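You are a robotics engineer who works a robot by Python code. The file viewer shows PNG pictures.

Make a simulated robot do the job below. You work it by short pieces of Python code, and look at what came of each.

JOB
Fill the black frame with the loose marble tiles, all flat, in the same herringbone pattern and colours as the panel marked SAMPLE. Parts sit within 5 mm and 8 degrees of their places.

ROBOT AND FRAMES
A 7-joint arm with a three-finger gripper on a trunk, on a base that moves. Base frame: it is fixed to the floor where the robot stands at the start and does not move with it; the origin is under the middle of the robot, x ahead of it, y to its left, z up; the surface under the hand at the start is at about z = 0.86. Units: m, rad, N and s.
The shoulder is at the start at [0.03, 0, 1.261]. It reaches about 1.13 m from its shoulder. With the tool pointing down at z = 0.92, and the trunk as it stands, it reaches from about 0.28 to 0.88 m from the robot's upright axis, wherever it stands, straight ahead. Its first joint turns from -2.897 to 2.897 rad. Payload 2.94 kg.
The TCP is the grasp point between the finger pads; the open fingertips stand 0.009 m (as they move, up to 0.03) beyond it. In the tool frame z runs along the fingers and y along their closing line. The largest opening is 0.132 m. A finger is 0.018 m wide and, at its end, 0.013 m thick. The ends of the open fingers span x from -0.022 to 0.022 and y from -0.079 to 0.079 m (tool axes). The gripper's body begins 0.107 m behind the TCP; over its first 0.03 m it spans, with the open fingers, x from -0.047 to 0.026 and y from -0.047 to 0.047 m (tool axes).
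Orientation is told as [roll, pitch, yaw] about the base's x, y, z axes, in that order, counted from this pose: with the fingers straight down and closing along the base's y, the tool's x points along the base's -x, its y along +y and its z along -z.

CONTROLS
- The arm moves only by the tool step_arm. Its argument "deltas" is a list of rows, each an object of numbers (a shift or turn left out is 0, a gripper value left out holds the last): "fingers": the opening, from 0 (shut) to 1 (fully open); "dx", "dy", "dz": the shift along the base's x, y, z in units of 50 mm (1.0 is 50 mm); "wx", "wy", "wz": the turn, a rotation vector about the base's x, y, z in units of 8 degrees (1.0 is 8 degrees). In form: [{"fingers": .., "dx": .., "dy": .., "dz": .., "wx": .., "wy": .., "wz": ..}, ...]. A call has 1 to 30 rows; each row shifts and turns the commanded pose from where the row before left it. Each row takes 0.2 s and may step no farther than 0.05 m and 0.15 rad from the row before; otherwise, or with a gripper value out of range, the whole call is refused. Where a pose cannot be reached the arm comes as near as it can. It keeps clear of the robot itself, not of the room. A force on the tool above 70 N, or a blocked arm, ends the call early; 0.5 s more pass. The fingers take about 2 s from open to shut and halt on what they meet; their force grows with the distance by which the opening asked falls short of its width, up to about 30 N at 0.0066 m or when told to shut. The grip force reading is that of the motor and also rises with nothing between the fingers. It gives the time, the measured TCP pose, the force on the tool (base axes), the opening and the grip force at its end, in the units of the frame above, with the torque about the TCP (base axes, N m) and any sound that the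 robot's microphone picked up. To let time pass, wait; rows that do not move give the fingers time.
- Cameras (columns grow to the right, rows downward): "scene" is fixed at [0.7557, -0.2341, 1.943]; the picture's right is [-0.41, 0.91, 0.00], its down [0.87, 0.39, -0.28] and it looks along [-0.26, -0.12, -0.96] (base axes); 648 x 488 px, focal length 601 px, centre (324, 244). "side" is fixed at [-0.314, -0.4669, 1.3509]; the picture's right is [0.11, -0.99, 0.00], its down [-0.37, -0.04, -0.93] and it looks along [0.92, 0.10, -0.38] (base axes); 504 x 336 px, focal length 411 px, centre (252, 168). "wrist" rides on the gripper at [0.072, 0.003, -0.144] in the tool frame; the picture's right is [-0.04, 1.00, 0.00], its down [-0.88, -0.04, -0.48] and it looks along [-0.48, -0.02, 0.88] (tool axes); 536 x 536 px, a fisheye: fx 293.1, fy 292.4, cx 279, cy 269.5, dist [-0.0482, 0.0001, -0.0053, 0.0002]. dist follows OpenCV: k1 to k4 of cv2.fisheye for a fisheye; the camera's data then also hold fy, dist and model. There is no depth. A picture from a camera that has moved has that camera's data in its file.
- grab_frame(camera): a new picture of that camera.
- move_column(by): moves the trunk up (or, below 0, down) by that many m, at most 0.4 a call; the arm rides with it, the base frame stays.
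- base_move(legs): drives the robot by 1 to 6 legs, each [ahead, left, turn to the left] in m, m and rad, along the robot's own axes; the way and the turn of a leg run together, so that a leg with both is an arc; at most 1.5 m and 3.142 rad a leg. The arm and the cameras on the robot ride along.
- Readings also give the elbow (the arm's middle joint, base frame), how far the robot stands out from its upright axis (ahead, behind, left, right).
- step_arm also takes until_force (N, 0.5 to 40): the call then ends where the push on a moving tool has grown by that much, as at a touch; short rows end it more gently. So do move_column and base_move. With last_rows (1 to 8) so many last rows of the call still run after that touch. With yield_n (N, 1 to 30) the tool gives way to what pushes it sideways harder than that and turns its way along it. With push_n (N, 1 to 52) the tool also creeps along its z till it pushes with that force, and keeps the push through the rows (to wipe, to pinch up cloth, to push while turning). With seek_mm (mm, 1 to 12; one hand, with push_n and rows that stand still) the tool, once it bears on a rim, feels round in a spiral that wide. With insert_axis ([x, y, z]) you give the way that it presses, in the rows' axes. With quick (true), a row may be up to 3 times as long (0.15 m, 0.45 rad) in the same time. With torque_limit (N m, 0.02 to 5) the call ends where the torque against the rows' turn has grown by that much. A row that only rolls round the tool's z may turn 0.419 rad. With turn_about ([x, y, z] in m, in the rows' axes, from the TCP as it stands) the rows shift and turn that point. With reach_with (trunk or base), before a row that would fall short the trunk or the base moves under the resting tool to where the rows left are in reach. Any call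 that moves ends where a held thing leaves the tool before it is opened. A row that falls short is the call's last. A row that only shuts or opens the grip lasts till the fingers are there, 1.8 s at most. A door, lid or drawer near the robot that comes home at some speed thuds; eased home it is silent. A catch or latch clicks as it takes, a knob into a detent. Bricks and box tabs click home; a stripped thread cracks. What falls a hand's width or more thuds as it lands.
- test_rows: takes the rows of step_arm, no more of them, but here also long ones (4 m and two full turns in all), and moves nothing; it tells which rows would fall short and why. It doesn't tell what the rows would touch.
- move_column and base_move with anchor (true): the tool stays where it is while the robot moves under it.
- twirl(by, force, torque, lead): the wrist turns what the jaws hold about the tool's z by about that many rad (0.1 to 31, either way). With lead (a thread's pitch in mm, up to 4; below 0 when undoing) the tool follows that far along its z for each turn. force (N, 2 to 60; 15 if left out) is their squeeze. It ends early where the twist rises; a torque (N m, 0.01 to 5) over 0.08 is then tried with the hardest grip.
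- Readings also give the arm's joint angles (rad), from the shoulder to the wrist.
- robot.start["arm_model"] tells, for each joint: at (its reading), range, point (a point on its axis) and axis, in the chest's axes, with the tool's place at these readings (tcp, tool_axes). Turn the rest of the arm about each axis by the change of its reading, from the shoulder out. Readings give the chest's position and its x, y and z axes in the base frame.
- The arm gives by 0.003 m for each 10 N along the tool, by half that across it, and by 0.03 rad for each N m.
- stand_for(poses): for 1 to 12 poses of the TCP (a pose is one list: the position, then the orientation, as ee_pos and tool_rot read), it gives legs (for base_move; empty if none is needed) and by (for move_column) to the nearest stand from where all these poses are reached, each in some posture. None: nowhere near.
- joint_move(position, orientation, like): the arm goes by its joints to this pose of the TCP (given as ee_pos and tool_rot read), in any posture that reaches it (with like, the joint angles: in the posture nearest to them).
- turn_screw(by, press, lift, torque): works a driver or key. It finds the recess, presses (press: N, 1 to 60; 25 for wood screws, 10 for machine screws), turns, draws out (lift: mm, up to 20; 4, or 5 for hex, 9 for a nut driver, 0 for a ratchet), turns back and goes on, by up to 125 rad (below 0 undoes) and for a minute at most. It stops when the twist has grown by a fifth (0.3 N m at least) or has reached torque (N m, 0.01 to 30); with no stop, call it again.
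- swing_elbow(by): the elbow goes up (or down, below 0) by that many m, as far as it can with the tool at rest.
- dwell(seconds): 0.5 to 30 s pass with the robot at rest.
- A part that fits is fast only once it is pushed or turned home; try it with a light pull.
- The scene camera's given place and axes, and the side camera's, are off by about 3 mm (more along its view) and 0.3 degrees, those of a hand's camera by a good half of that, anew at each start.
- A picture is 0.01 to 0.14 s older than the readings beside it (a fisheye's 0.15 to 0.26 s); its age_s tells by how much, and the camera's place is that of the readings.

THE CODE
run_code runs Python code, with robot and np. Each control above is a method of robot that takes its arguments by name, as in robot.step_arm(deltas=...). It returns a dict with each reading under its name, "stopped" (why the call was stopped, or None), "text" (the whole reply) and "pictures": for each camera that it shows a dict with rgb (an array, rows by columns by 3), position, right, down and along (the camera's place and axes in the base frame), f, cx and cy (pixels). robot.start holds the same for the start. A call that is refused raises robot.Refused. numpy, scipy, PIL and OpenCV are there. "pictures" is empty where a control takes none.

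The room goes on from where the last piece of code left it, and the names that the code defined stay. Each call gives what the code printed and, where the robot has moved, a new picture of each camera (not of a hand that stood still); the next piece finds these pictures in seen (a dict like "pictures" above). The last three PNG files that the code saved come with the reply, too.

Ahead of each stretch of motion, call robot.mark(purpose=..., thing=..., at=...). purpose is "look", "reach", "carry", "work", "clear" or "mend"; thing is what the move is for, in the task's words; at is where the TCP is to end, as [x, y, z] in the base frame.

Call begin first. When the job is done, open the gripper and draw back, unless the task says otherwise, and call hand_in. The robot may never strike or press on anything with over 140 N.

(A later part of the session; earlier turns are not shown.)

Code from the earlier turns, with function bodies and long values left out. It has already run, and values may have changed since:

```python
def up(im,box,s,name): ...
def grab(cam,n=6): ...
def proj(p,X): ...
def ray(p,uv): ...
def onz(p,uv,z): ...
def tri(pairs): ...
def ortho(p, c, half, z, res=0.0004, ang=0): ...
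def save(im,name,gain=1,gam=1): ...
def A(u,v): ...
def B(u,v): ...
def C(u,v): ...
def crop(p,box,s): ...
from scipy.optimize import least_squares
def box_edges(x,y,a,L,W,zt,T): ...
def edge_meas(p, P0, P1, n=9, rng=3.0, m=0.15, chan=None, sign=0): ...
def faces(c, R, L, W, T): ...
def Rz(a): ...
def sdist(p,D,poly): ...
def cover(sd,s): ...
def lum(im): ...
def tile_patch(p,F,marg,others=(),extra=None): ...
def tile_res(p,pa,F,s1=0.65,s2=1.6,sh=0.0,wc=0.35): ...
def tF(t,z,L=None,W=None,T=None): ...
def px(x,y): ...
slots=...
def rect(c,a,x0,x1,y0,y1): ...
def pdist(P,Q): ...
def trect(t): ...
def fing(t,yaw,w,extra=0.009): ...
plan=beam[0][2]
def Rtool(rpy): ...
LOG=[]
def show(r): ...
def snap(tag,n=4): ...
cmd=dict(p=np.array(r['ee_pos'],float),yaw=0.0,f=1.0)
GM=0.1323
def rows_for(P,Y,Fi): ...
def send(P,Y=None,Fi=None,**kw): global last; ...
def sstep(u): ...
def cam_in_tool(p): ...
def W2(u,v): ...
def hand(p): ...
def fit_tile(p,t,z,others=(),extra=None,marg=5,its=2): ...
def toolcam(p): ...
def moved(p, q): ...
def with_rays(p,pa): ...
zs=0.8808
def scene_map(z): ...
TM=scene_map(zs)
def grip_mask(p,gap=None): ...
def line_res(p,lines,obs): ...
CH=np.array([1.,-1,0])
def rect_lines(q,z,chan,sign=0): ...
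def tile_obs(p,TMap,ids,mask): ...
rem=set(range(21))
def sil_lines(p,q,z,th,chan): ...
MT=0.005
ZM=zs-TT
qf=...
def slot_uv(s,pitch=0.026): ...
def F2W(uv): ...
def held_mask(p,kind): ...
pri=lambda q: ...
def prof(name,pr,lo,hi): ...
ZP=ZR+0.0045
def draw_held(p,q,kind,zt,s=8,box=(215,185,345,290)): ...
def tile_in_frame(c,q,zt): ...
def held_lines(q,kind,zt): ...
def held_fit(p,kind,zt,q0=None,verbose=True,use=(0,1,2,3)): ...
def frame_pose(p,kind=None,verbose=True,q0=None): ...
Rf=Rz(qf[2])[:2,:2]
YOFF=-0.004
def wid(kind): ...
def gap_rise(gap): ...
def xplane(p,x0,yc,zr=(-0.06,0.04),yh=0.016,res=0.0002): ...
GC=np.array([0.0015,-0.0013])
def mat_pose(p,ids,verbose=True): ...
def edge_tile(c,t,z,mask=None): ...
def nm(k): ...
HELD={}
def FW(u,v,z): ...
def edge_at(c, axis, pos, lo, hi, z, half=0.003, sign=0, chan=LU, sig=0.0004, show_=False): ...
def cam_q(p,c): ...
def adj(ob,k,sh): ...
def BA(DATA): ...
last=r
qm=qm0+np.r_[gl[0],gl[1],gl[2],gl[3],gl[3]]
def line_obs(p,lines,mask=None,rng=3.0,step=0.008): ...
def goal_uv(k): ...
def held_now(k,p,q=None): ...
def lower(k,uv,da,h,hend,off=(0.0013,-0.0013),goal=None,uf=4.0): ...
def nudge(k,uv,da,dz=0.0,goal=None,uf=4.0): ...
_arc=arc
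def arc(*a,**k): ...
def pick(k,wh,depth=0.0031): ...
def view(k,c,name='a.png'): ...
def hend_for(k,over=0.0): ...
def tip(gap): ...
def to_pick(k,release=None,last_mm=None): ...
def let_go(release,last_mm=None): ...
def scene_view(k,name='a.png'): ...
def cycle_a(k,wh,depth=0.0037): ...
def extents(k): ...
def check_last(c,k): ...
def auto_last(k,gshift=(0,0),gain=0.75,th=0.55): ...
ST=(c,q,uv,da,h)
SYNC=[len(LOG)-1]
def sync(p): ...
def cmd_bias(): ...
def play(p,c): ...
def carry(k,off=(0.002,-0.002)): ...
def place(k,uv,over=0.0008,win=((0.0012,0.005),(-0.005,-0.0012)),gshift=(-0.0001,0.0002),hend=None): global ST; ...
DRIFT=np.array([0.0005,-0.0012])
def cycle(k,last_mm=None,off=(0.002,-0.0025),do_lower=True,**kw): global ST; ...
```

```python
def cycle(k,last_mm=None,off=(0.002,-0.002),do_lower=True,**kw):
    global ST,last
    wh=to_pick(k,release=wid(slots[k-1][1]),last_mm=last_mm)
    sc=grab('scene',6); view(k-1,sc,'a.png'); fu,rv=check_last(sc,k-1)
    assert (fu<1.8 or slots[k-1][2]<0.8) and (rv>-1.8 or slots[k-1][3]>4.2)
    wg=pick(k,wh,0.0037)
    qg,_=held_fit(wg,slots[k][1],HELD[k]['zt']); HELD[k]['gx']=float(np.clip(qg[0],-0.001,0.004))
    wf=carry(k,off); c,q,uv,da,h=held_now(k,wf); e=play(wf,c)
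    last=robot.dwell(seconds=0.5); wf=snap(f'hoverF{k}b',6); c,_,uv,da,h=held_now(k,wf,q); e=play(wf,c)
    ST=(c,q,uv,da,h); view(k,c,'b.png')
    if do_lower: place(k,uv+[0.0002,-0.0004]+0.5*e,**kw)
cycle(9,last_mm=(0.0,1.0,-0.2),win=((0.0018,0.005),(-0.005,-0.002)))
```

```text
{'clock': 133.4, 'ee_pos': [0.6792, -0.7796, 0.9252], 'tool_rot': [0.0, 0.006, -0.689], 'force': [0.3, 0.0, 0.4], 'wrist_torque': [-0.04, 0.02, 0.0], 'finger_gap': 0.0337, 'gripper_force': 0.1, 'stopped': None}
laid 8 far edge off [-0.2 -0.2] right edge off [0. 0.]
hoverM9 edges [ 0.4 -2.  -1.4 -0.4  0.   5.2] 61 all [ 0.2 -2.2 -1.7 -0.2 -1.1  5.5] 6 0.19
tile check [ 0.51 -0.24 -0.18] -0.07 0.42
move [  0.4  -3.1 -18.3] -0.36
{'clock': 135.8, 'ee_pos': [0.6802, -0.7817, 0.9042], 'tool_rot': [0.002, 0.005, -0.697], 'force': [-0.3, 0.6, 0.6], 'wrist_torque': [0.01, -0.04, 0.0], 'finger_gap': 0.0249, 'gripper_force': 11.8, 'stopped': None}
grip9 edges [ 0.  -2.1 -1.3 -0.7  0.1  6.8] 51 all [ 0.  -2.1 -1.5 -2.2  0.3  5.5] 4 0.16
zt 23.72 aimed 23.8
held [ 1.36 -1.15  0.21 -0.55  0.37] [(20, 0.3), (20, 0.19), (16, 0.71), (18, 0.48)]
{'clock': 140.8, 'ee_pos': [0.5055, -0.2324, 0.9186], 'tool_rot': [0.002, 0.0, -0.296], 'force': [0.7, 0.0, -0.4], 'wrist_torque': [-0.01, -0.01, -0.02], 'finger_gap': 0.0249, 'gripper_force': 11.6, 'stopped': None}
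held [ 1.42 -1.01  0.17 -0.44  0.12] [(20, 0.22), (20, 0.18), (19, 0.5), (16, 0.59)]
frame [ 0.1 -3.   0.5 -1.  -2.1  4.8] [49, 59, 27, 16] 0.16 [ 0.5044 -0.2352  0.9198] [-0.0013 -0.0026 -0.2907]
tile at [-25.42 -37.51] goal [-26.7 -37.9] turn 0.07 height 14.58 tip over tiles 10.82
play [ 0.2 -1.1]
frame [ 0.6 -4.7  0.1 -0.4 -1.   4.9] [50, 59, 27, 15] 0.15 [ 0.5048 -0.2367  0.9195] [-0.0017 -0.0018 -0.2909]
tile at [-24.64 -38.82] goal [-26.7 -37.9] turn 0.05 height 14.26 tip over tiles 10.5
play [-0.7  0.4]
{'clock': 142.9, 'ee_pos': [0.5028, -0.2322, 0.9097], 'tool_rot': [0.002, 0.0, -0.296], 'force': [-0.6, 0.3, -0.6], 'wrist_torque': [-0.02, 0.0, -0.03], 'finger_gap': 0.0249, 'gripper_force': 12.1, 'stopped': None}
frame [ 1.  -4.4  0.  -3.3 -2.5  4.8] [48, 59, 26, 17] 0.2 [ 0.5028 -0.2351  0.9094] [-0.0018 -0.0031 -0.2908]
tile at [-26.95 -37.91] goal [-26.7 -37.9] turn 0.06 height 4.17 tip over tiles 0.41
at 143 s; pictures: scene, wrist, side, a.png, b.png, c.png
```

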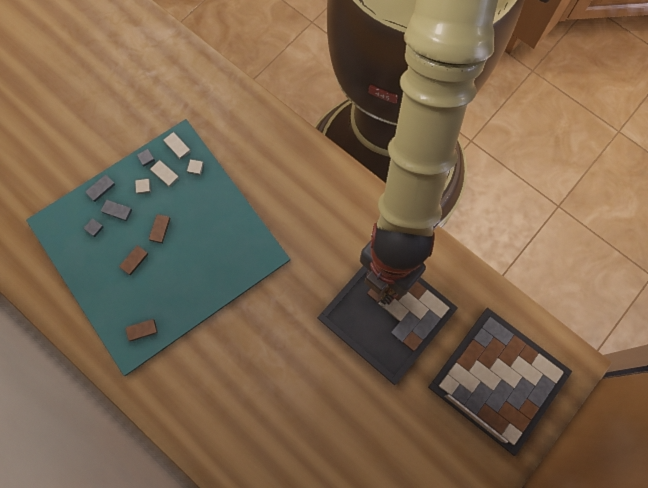

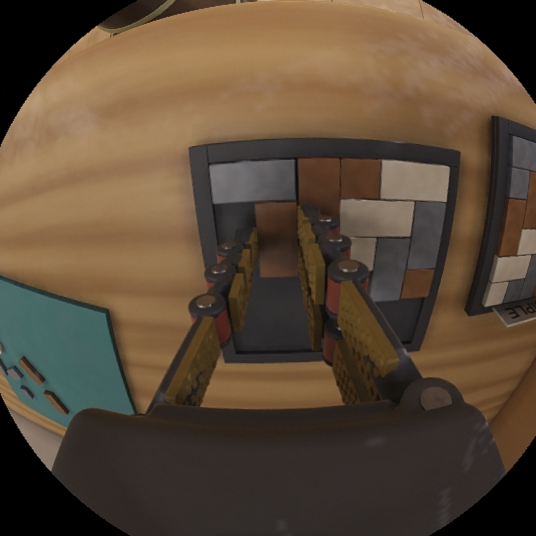

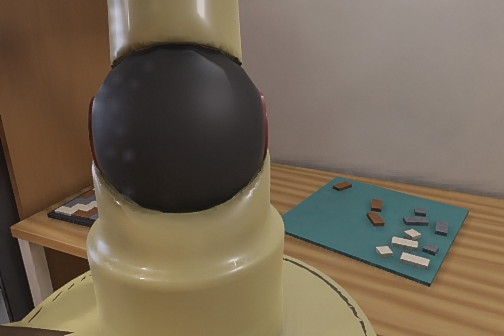

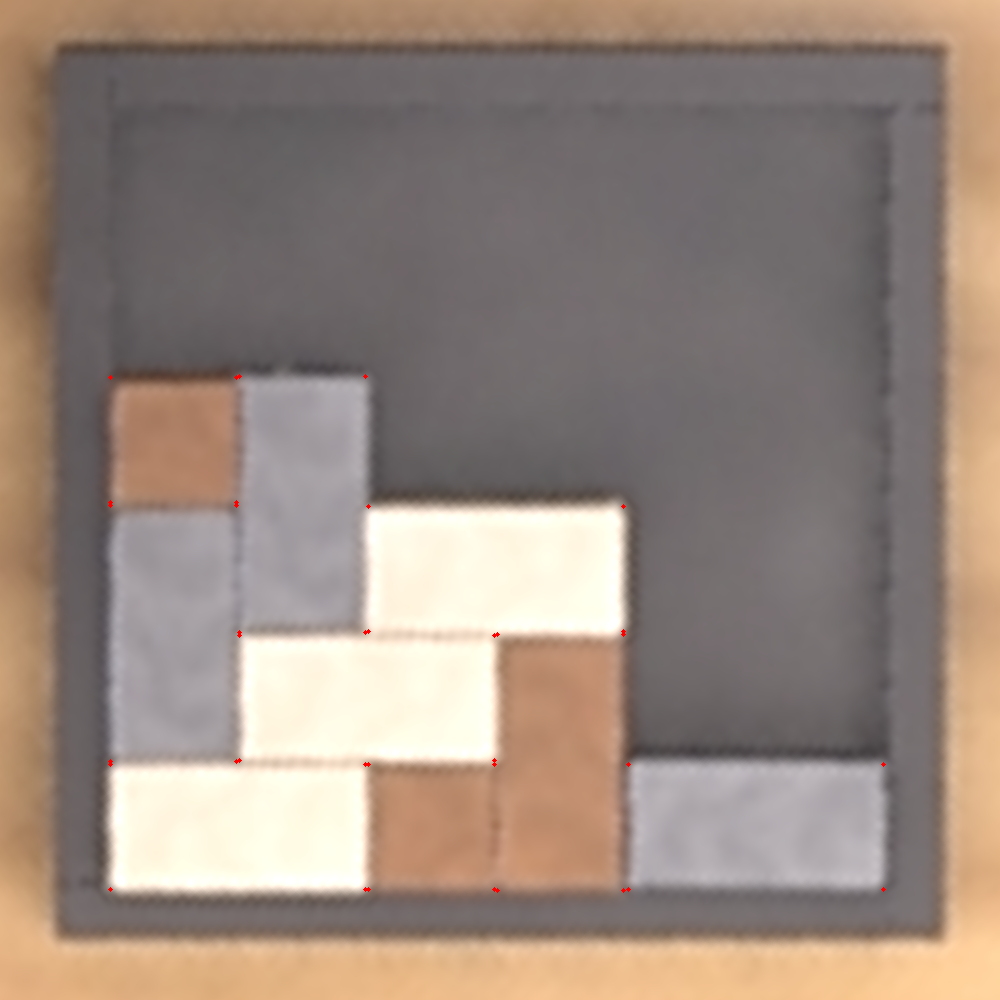

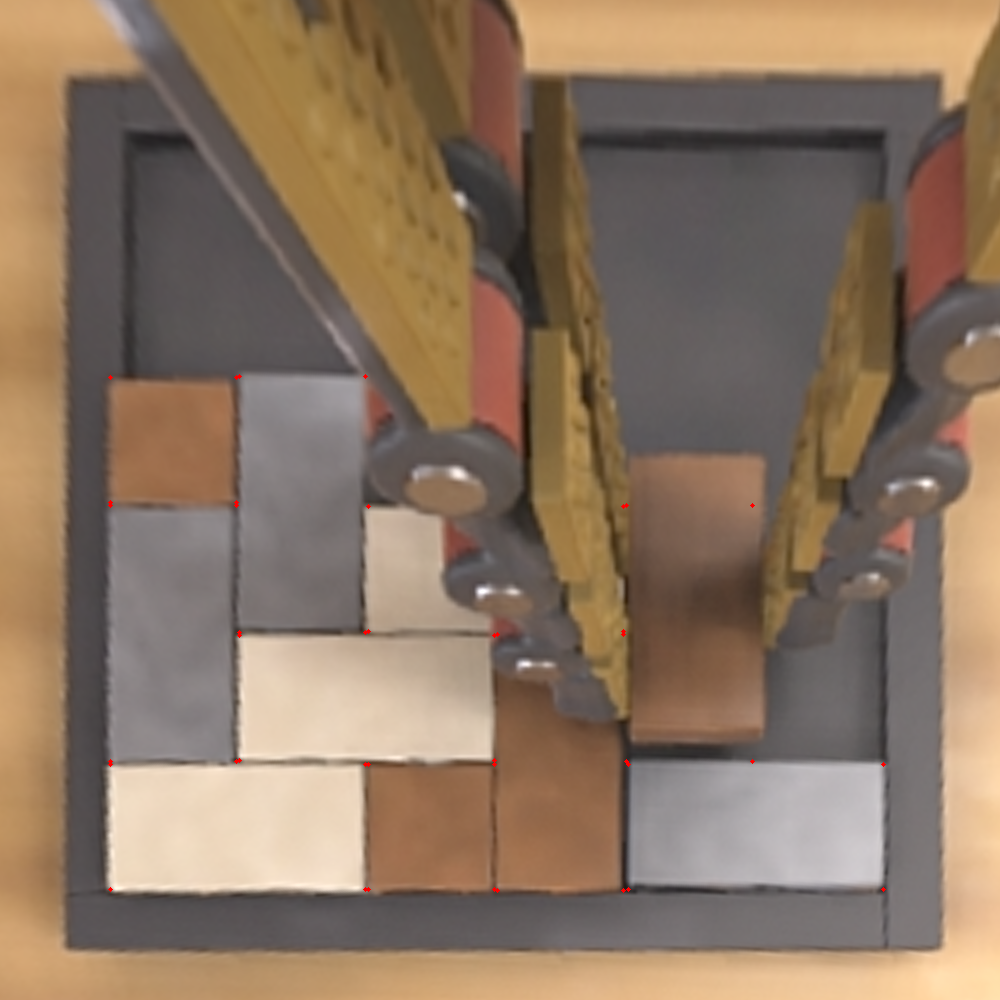

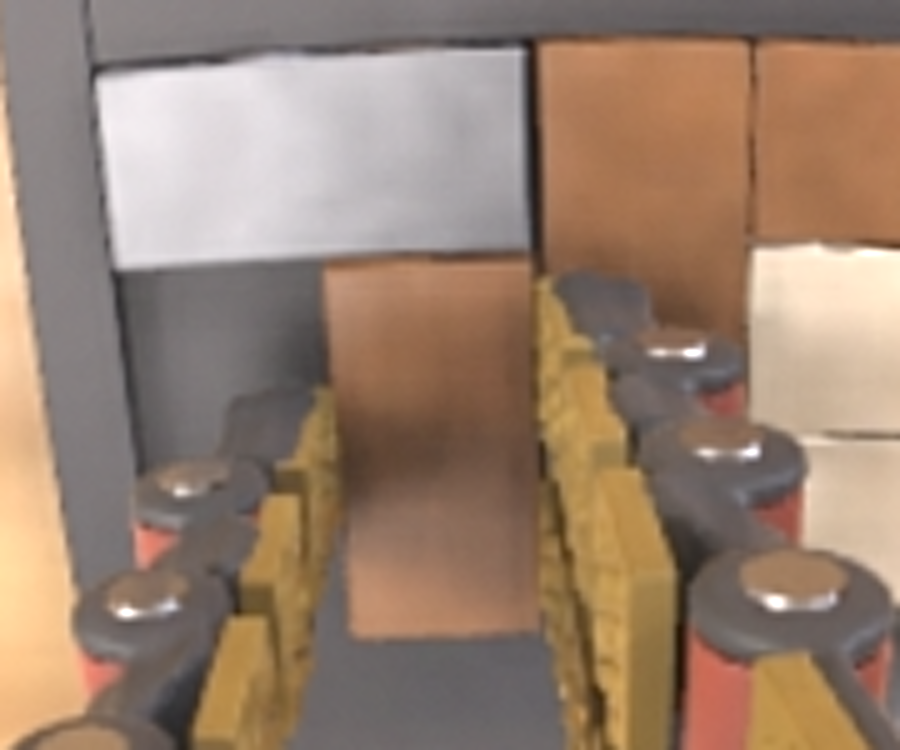

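```python
def settle():
    global last
    last=robot.dwell(seconds=0.5)
def carry(k,off=(0.002,-0.002)):
    kind=slots[k][1]; zt=HELD[k]['zt']
    xy=F2W(goal_uv(k)+off)
    tg=np.r_[xy,ZP+zt+0.013]-Rtool([0,0,qf[2]])@np.r_[HELD[k].get('gx',GC[0]),GC[1],0]+np.array([0.0008,0.0040,0.0])+cmd_bias()
    robot.mark(purpose='carry',thing=nm(k),at=[float(tg[0]),float(tg[1]),float(tg[2]-0.009)])
    b=np.r_[Rf@np.array([0.0015,-0.004]),0]
    P,Y,Fi=_arc(tg+b+[0,0,0.010],qf[2]-0.004,h0=0.05,h1=0.04,lift=0.013)
    P+=[tg+b*a+[0,0,z] for a,z in ((0.5,0.004),(0.15,0.001),(0,0),(0,0))]; Y+=[Y[-1]]*4; Fi+=[Fi[-1]]*4
    r=send(P,Y,Fi); show(r)
    assert abs(r['finger_gap']-wid(kind))<0.002
    settle()
    return snap(f'hoverF{k}',6)
def to_pick(k,release=None,last_mm=None):
    i,yw,_=plan[k]; t=TM[i]; kind=slots[k][1]
    tg=np.array([t['x'],t['y'],zs+0.024+0.018])-Rtool([0,0,yw])@np.r_[GC,0]+np.array([0.0015,0.002,0.0003])+cmd_bias()
    if release: let_go(release,last_mm)
    robot.mark(purpose='reach',thing=nm(k),at=[float(tg[0]),float(tg[1]),float(tg[2]-0.018)])
    P,Y,Fi=_arc(tg,yw+YOFF,gap=wid(kind)+0.009,h0=0.05,h1=0.045,lift=0.013)
    r=send(P+[P[-1]],Y+[Y[-1]],Fi+[Fi[-1]]); show(r); settle()
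    return snap(f'hoverM{k}')
def cycle(k,last_mm=None,off=(0.002,-0.002),do_lower=True,**kw):
    global ST,last
    wh=to_pick(k,release=wid(slots[k-1][1]),last_mm=last_mm)
    sc=grab('scene',6); view(k-1,sc,'a.png'); fu,rv=check_last(sc,k-1)
    assert (fu<1.8 or slots[k-1][2]<0.8) and (rv>-1.8 or slots[k-1][3]>4.2)
    wg=pick(k,wh,0.0037)
    qg,_=held_fit(wg,slots[k][1],HELD[k]['zt']); HELD[k]['gx']=float(np.clip(qg[0],-0.001,0.004))
    wf=carry(k,off); c,q,uv,da,h=held_now(k,wf); e=play(wf,c)
    ST=(c,q,uv,da,h); view(k,c,'b.png')
    if do_lower: place(k,uv+[0.0001,-0.0002]+0.4*e,**kw)
cycle(10,off=(0.002,-0.0012),win=((0.0015,0.005),(-0.0014,-0.0008)),gshift=(-0.0001,0.0001))
```

```text
{'clock': 148.4, 'ee_pos': [0.4523, -0.7496, 0.9234], 'tool_rot': [0.001, -0.003, -2.162], 'force': [-0.7, -0.2, 0.9], 'wrist_torque': [0.04, -0.03, 0.03], 'finger_gap': 0.0339, 'gripper_force': 0.1, 'stopped': None}
laid 9 far edge off [-0.5 -0.6] right edge off [0.1 0.5]
hoverM10 edges [-1.4 -4.2 -1.2  0.1  0.3  5. ] 57 all [-1.6 -5.4 -1.7  5.1  0.4  5.6] 8 0.13
tile check [ 0.08 -0.7   0.26] -0.02 0.18
move [  0.4   2.1 -17.4] -0.04
{'clock': 151.1, 'ee_pos': [0.4517, -0.7478, 0.9051], 'tool_rot': [0.002, 0.004, -2.162], 'force': [0.5, -0.6, -0.2], 'wrist_torque': [-0.02, 0.01, 0.01], 'finger_gap': 0.0253, 'gripper_force': 11.8, 'stopped': None}
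grip10 edges [ 0.1 -2.5 -0.2  0.1  0.2  5. ] 53 all [ 0.1 -2.5 -0.3  0.1  0.2  5. ] 0 
zt 25.99 aimed 23.8
held [ 0.9  -1.35 -0.38 -0.53 -1.06] [(20, 0.24), (19, 0.59), (20, 0.2), (20, 0.46)]
{'clock': 156.1, 'ee_pos': [0.485, -0.2545, 0.9197], 'tool_rot': [0.001, 0.0, -0.296], 'force': [-0.1, -0.1, 0.1], 'wrist_torque': [0.03, 0.0, 0.03], 'finger_gap': 0.0253, 'gripper_force': 11.7, 'stopped': None}
held [ 1.15 -0.71 -1.89 -0.36  0.81] [(20, 0.46), (20, 0.47), (19, 0.57), (20, 0.56)]
frame [ 0.2 -3.3  0.5 -3.1 -1.8  6.8] [54, 59, 22, 13] 0.14 [ 0.485  -0.2579  0.9202] [-0.001  -0.0026 -0.2938]
tile at [-37.21 -64.64] goal [-39.6 -64.1] turn 0.51 height 13.27 tip over tiles 11.22
play [-0.5 -0.8]
{'clock': 158.1, 'ee_pos': [0.4833, -0.2532, 0.909], 'tool_rot': [0.001, 0.0, -0.3], 'force': [-0.7, -0.3, 0.9], 'wrist_torque': [-0.02, 0.01, 0.02], 'finger_gap': 0.0253, 'gripper_force': 11.1, 'stopped': None}
frame [ 0.1 -4.9  1.1 -1.6 -2.6  5.5] [53, 59, 22, 14] 0.15 [ 0.4826 -0.2562  0.9102] [-1.00e-04 -3.20e-03 -2.94e-01]
tile at [-39.92 -63.7 ] goal [-39.6 -64.1] turn 0.49 height 3.23 tip over tiles 1.18
at 158 s; pictures: scene, wrist, side, a.png, b.png, c.png
```

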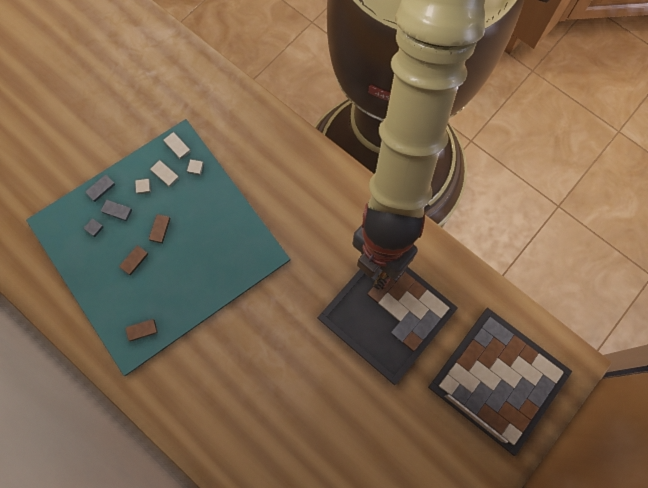

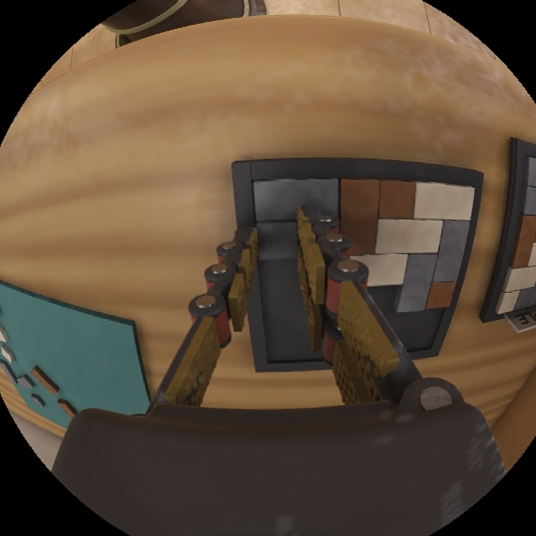

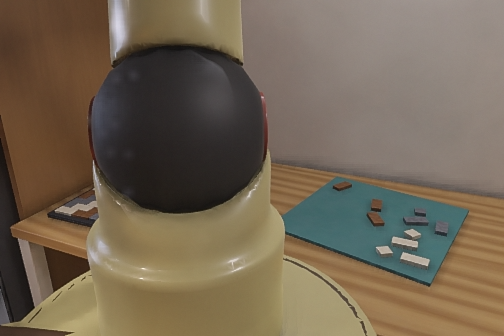

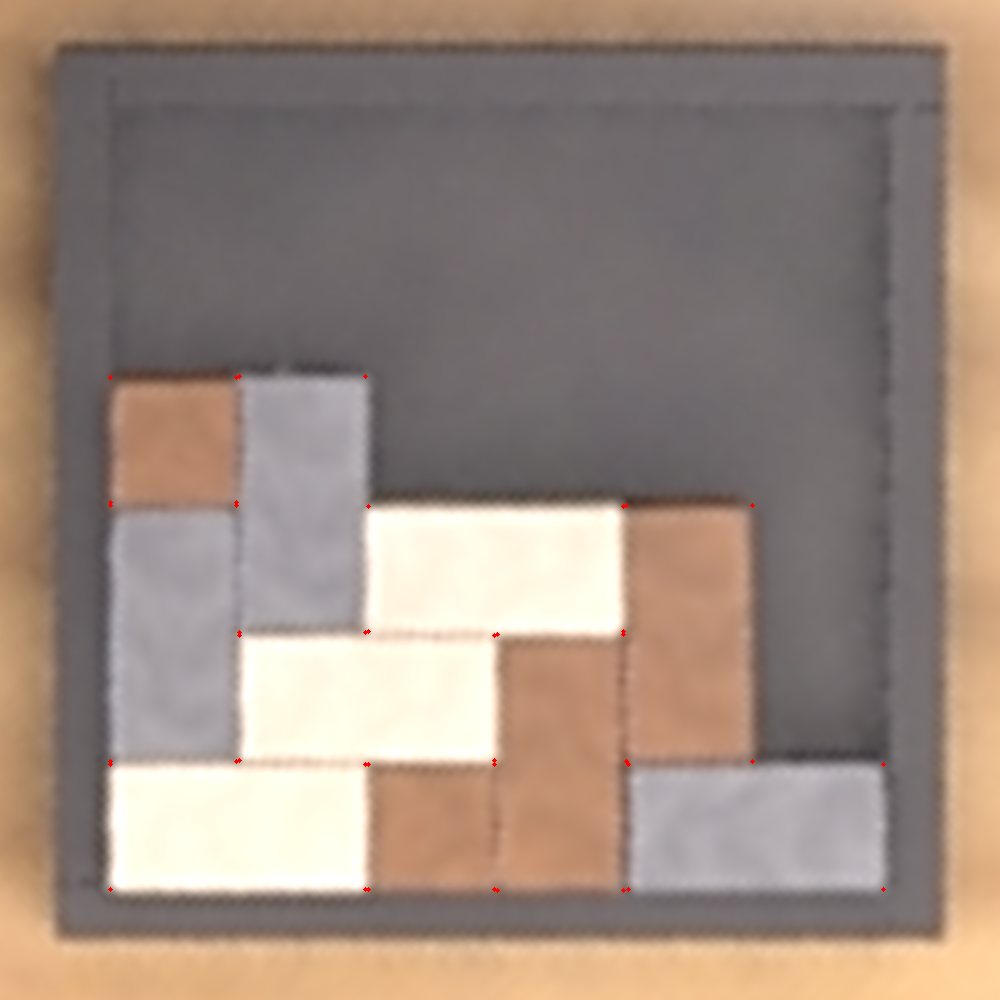

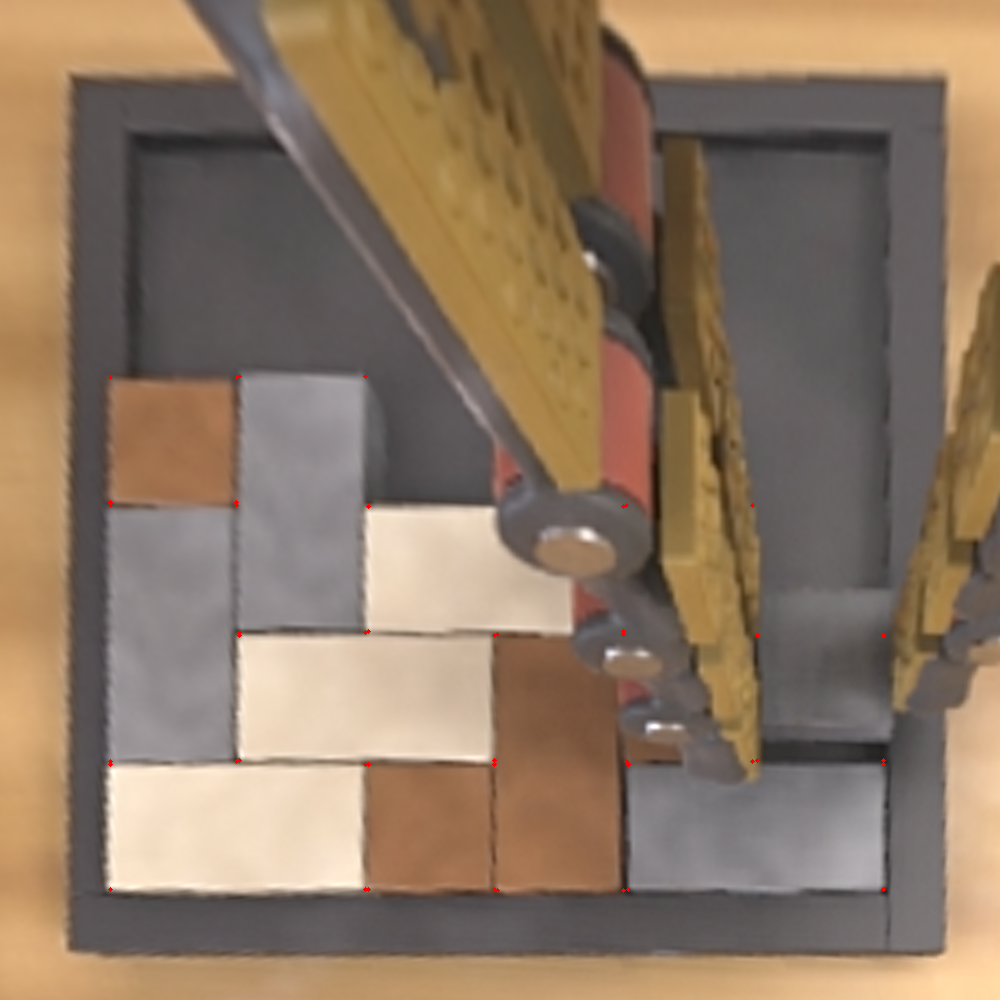

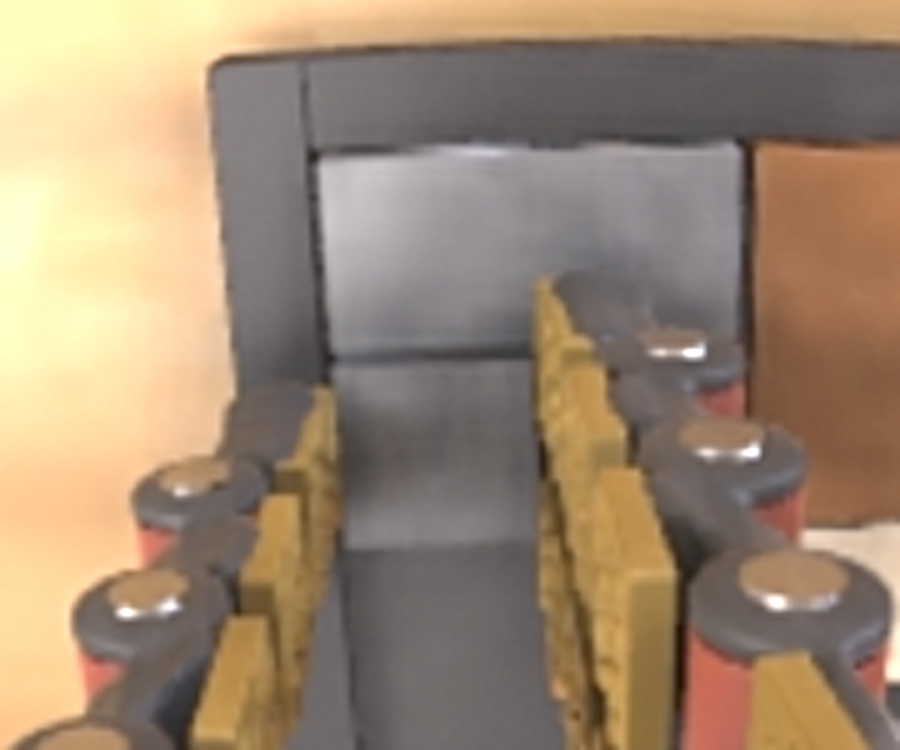

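```python
def mat_pose(p,ids,verbose=True):
    mask=grip_mask(p); q0=(p['ee']-hand(p)[0])/2+[-0.0008,-0.003,-0.0007]
    q=np.r_[q0,0,0,0.0047]; L=sil_lines(moved(p,q),qm,ZM,MT,CH)
    pri=lambda q: np.r_[(q[:3]-q0)/[0.002,0.002,0.0008],(q[3:]-[0,-0.001,0.0047])/0.0025]*0.25
    for rng in (7,3):
        ob=line_obs(moved(p,q),L,mask,rng); ob=[o for o in ob if o[2]>3]
        s=least_squares(lambda q: np.r_[0.3*line_res(moved(p,q),L,ob),pri(q)],q,x_scale=1e-3,loss='soft_l1',f_scale=0.25); q=s.x
    c=moved(p,q); to0=tile_obs(c,TM,ids,mask); q2=q
    for th in (4.0,1.2):
        c=moved(p,q2); to=[o for o in to0 if np.linalg.norm(proj(c,[TM[o[0]]['x'],TM[o[0]]['y'],zs])-o[1])<th]
        def f(q):
            c=moved(p,q)
            return np.r_[0.3*line_res(c,L,ob),np.ravel([proj(c,[TM[i]['x'],TM[i]['y'],zs])-uv for i,uv,_ in to]),pri(q)]
        s2=least_squares(f,q2,x_scale=1e-3,loss='soft_l1',f_scale=0.3); q2=s2.x
    if verbose: print(p['tag'],'edges',np.round(q*1e3,1),len(ob),'all',np.round(q2*1e3,1),len(to),'of',len(to0))
    return moved(p,q2),ob,to
pg=[p for p in LOG if p['tag']=='grip10'][0]; print(hand(mat_pose(pg,list(rem))[0])[0][2]-zs)
def held_now(k,p,q=None):
    kind=slots[k][1]; zt=HELD[k]['zt']
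    if q is None:
        q,_=held_fit(p,kind,zt,q0=[HELD[k]['gx'],-0.00125,0,0,0]); HELD[k]['qraw']=q.copy()
        q[1]=0.25*q[1]+0.75*-0.00127; q[2]=0.3*np.clip(q[2],-0.01,0.01)
    c=frame_pose(p,kind); uv,da,h=tile_in_frame(c,q,zt)
    tiph=hand(c)[0][2]-tip(wid(kind))-ZP
    print('tile at',np.round(uv*1e3,2),'goal',np.round(goal_uv(k)*1e3,2),'turn',round(da*57.3,2),'height',round(h*1e3,2),'tip over tiles',round(tiph*1e3,2))
    return c,q,uv,da,h
cycle(11,gshift=(-0.0002,-0.0001),win=((0.0015,0.005),(-0.005,-0.0012)))
```

```text
grip10 edges [-1.1 -2.7 -1.6  0.  -0.3  5.3] 52 all [-1.3 -3.8 -2.3  6.7  0.5  5.2] 7 of 7
0.02399931143842937
{'clock': 162.7, 'ee_pos': [0.7475, -0.5908, 0.9241], 'tool_rot': [0.003, 0.004, 0.721], 'force': [0.0, -0.4, 0.2], 'wrist_torque': [0.0, 0.01, 0.05], 'finger_gap': 0.0601, 'gripper_force': 0.0, 'stopped': None}
laid 10 far edge off [-0.1 -0.3] right edge off [0.2 0.3]
hoverM11 edges [-2.4 -1.1 -0.5  0.1 -1.8  5.5] 53 all [-2.7 -1.3 -0.2  1.  -1.6  5.7] 2 of 2
tile check [0.44 0.52 0.02] -0.02 0.13
move [  1.6  -1.8 -18.1] 0.19
{'clock': 165.3, 'ee_pos': [0.749, -0.5929, 0.9048], 'tool_rot': [0.006, 0.003, 0.728], 'force': [-1.4, 0.5, 1.9], 'wrist_torque': [0.04, 0.09, 0.02], 'finger_gap': 0.0511, 'gripper_force': 11.5, 'stopped': None}
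grip11 edges [-2.6  0.3 -1.2 -0.2 -3.   6.7] 47 all [-2.6  0.3 -1.2 -0.2 -2.9  6.7] 0 of 0
zt 23.61 aimed 24.1
held [ 1.26 -1.17 -0.24 -0.11 -0.62] [(20, 0.28), (20, 0.21), (20, 0.58), (20, 0.29)]
{'clock': 169.7, 'ee_pos': [0.5926, -0.1662, 0.9178], 'tool_rot': [0.002, -0.002, -0.299], 'force': [-0.6, 0.3, -0.2], 'wrist_torque': [-0.01, -0.04, 0.04], 'finger_gap': 0.0511, 'gripper_force': 11.5, 'stopped': None}
held [ 1.3  -1.41 -0.11 -0.07 -0.07] [(20, 0.27), (20, 0.19), (19, 0.5), (19, 0.24)]
frame [-1.6 -4.3 -0.3  1.  -1.6  5.9] [36, 59, 59, 35] 0.22 [ 0.5921 -0.1697  0.9184] [-0.0005 -0.0054 -0.2933]
tile at [39.87 50.37] goal [37.8 52.4] turn -0.0 height 13.2 tip over tiles 9.14
play [0.4 0.1]
{'clock': 171.9, 'ee_pos': [0.5917, -0.1645, 0.9092], 'tool_rot': [0.002, -0.003, -0.299], 'force': [-0.6, -0.2, -0.9], 'wrist_torque': [-0.03, 0.0, -0.01], 'finger_gap': 0.0511, 'gripper_force': 11.5, 'stopped': None}
frame [-0.5 -3.7  0.5  0.5 -1.3  5. ] [34, 59, 59, 36] 0.2 [ 0.5915 -0.1674  0.9103] [-0.0008 -0.0056 -0.2935]
tile at [38.58 52.41] goal [37.8 52.4] turn -0.01 height 5.02 tip over tiles 0.96
at 172 s; pictures: scene, wrist, side, a.png, b.png, c.png
```

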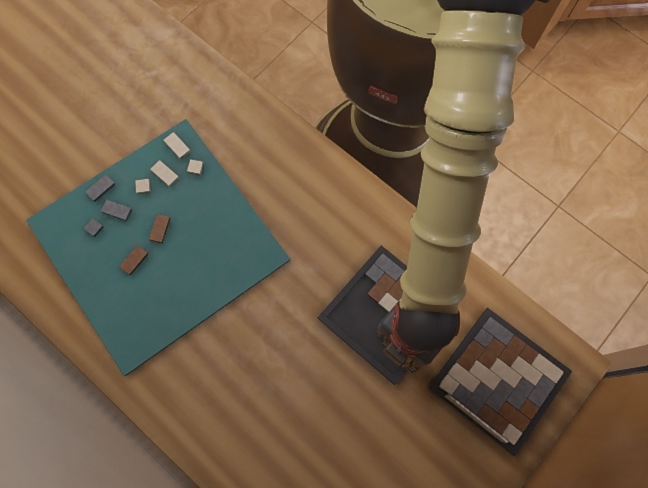

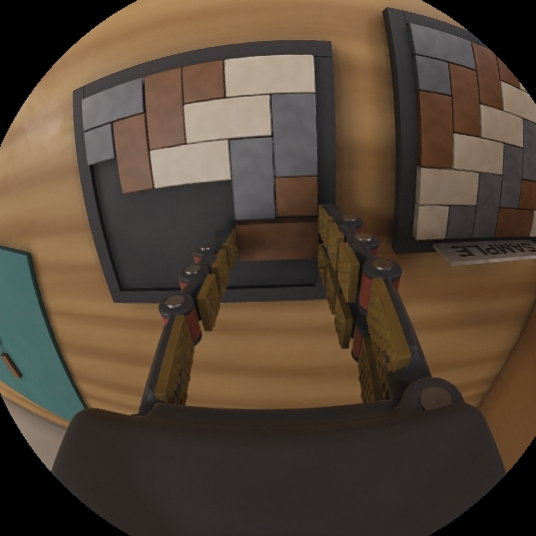

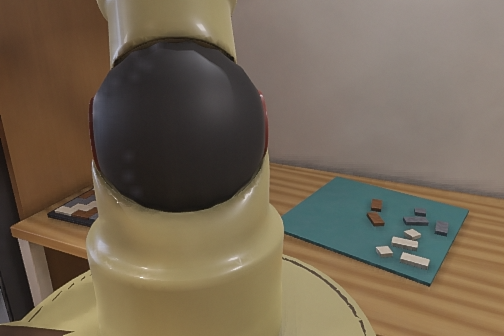

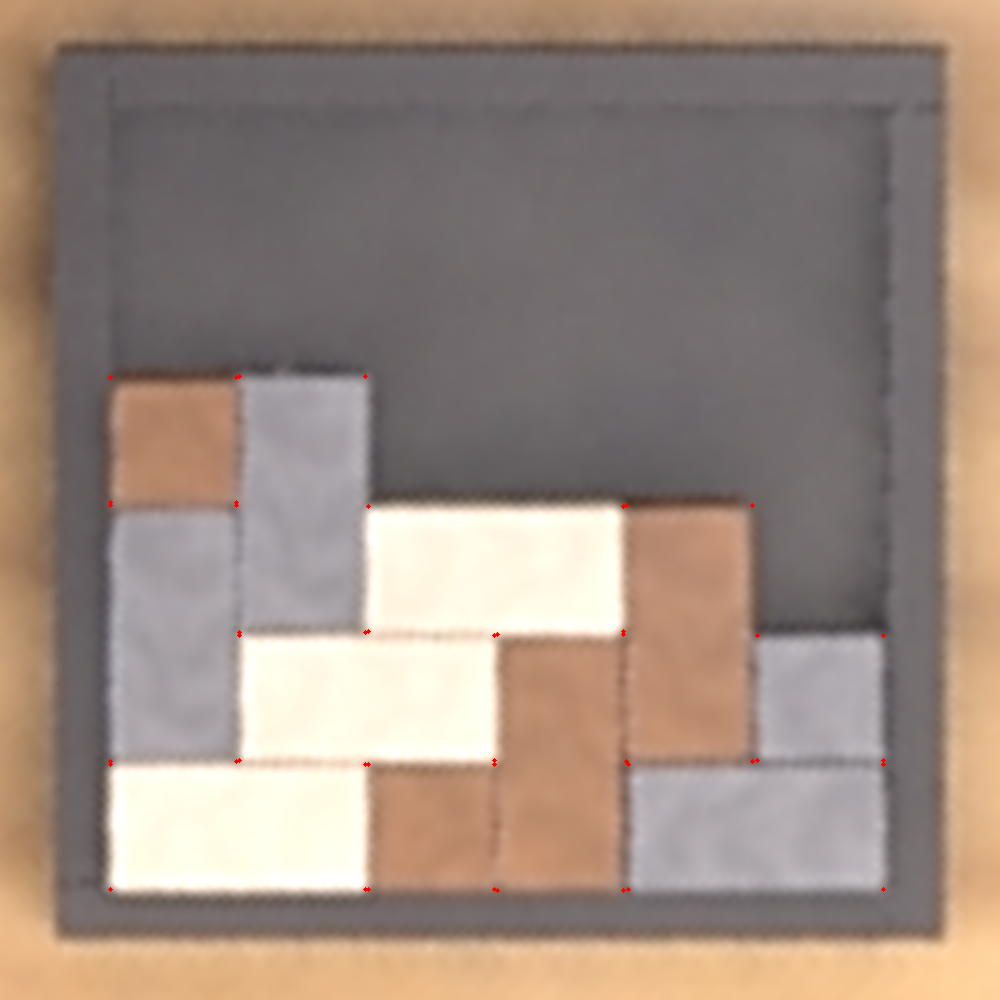

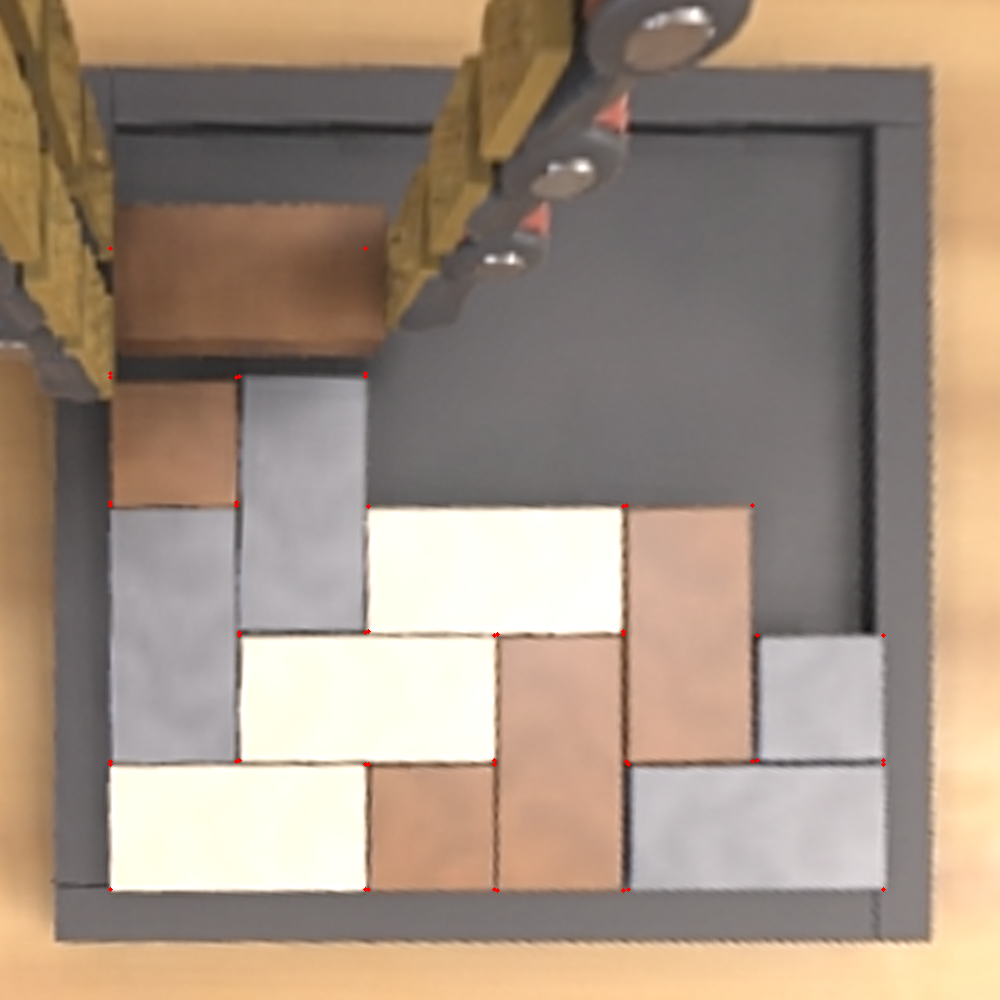

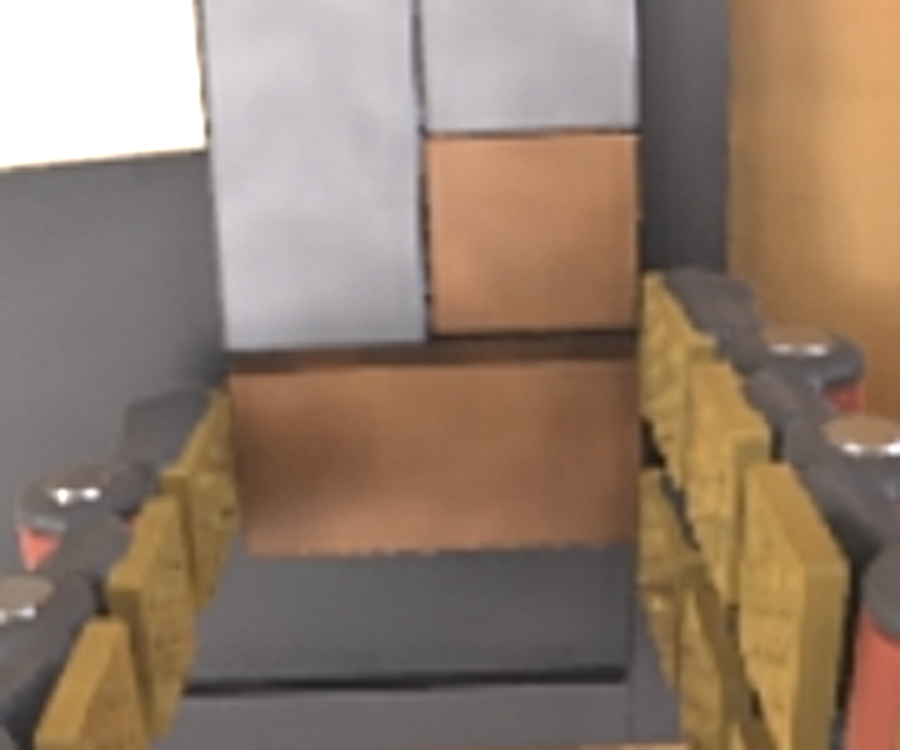

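```python
cycle(12,last_mm=(-0.9,-0.3,-0.4),gshift=(-0.0003,0.0001),win=((0.0015,0.005),(-0.005,-0.0015)))
```

```text
{'clock': 177.7, 'ee_pos': [0.5689, -0.745, 0.9225], 'tool_rot': [-0.001, -0.002, 1.647], 'force': [0.5, 0.1, 0.4], 'wrist_torque': [0.0, 0.02, 0.0], 'finger_gap': 0.0335, 'gripper_force': 0.0, 'stopped': None}
laid 11 far edge off [-0.7 -0.8] right edge off [-0.5 -0.3]
hoverM12 edges [-1.1  0.9 -0.3  0.  -0.7  3.6] 110 all [-1.8  0.6 -0.5  0.5 -3.5  3.8] 5 of 5
tile check [0.09 0.78 0.05] 0.1 0.23
move [  0.3  -2.2 -17.2] 0.14
{'clock': 180.2, 'ee_pos': [0.5682, -0.7466, 0.9083], 'tool_rot': [-0.001, -0.003, 1.647], 'force': [-0.1, 0.5, 5.1], 'wrist_torque': [-0.03, -0.01, -0.02], 'finger_gap': 0.0222, 'gripper_force': 1.0, 'stopped': None}
grip12 edges [-3.5  1.6 -1.1 -0.  -0.9  4.2] 110 all [-3.7  1.4 -1.2  0.7 -1.7  4.7] 2 of 3
zt 26.72 aimed 23.8
Traceback (most recent call last):
  File "code49", line 1, in <module>
    cycle(12,last_mm=(-0.9,-0.3,-0.4),gshift=(-0.0003,0.0001),win=((0.0015,0.005),(-0.005,-0.0015)))
    ~~~~~^^^^^^^^^^^^^^^^^^^^^^^^^^^^^^^^^^^^^^^^^^^^^^^^^^^^^^^^^^^^^^^^^^^^^^^^^^^^^^^^^^^^^^^^^^^
  File "code47", line 29, in cycle
    wg=pick(k,wh,0.0037)
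  File "code34", line 23, in pick
    assert abs(r['finger_gap']-W_)<0.002 and r['gripper_force']>4 and tip(W_)-zt>0.0015
           ^^^^^^^^^^^^^^^^^^^^^^^^^^^^^^^^^^^^^^^^^^^^^^^^^^^^^^^^^^^^^^^^^^^^^^^^^^^^
AssertionError
at 180 s; pictures: scene, wrist, side, a.png
```

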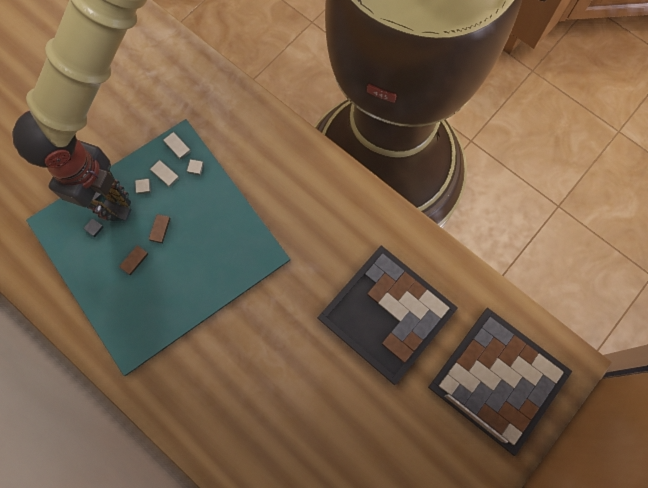

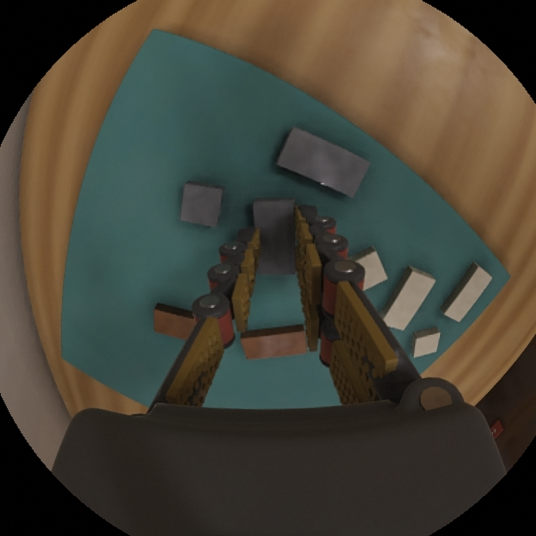

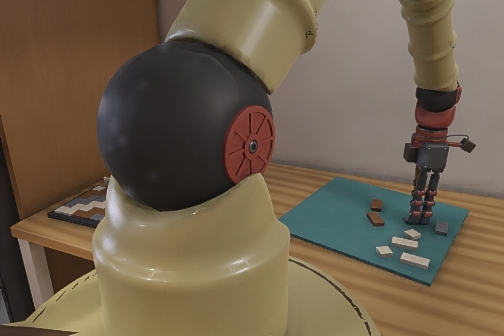

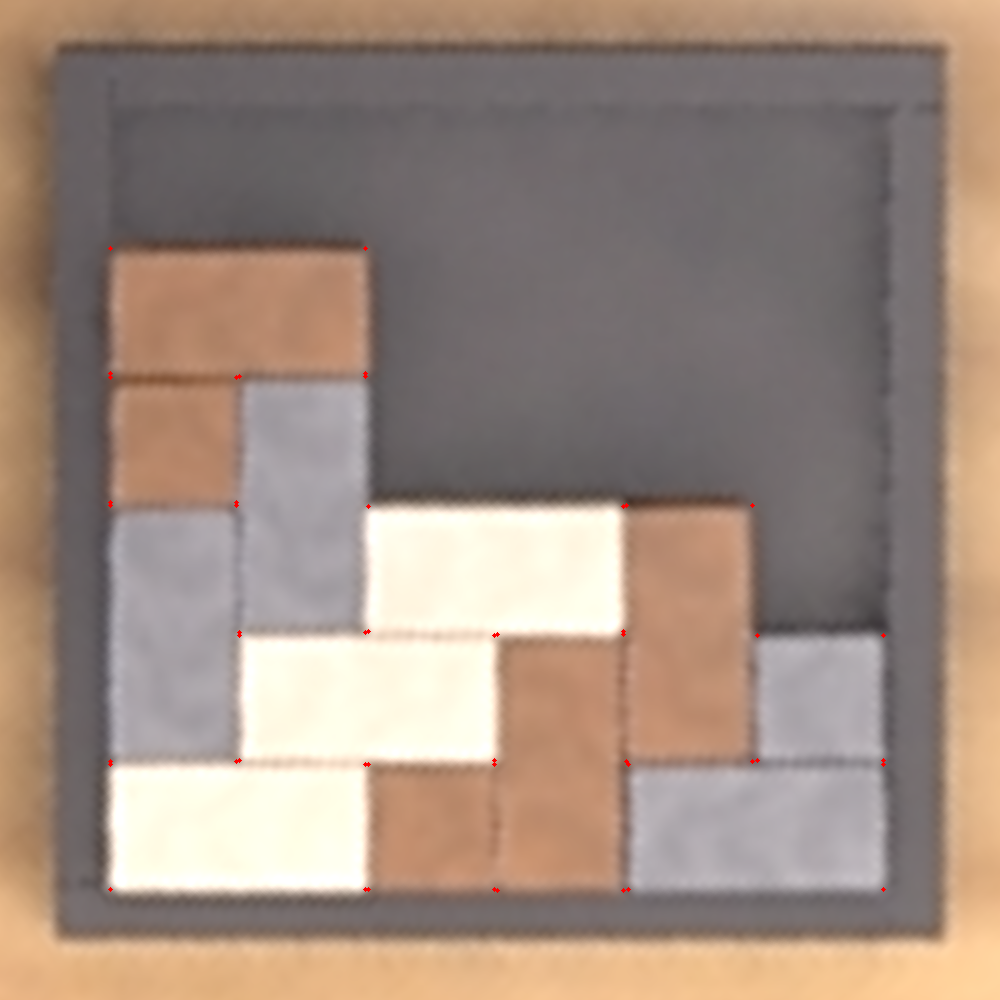

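```python
save(crop(LOG[-1],(215,170,345,300),6),'b.png',2.2,0.85)
rem.add(12)
robot.mark(purpose='mend',thing='grey marble tile',at=[float(v) for v in cmd['p']+[0,0,0.006]])
c0=cmd['p'].copy()
r=send([c0+[0,0,0.006]]*3,None,[cmd['f'],0.034/GM,0.034/GM]); show(r); settle()
wh=snap('regrip12')
c,ob,to=mat_pose(wh,[i for i in rem if i!=12]); t=TM[12]
q,res=edge_tile(c,t,zs); print(np.round((q[:3]-[t['x'],t['y'],t['a']])*[1e3,1e3,57.3],2),q[3],res)
hp,hR,he=hand(c); print(hR.T@(np.array([q[0],q[1],zs])-hp),he,q[2]+np.pi)
save(crop(wh,(215,170,345,300),6),'a.png',2.2,0.85)
for p in LOG:
    if p['tag'].startswith('grip'): print(p['tag'],p['ee'][2],hand(p)[0][2].round(4),p['gap'])
```

```text
{'clock': 181.3, 'ee_pos': [0.5696, -0.7475, 0.9105], 'tool_rot': [0.001, -0.003, 1.647], 'force': [1.1, -0.5, 0.4], 'wrist_torque': [0.02, 0.0, -0.01], 'finger_gap': 0.034, 'gripper_force': 0.1, 'stopped': None}
regrip12 edges [-2.  -0.5 -0.1  0.2 -1.3  4.9] 109 all [-2.4 -0.6 -0.2  0.1 -3.1  5.6] 3 of 4
[1.07 0.38 0.28] -4.7163754808208506e-05 0.24765688479775452
[ 0.00125353 -0.00261544  0.02982412] [-4.22883637e-04 -4.82716191e-03  1.64980354e+00] 1.6561316463702211
grip9 0.9029 0.904 0.0513
grip1 0.9035 0.9041 0.0254
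grip2 0.901 0.9031 0.0254
grip3 0.9049 0.9056 0.0515
grip4 0.9054 0.9055 0.0249
grip5 0.9059 0.9052 0.0512
grip6 0.9059 0.9051 0.0251
grip7 0.9037 0.9038 0.0253
grip8 0.9051 0.9048 0.0514
grip9 0.9042 0.906 0.0249
grip10 0.9051 0.9071 0.0253
grip11 0.9048 0.9056 0.0511
grip12 0.9083 0.9087 0.0222
at 182 s; pictures: scene, wrist, side, b.png, a.png
```

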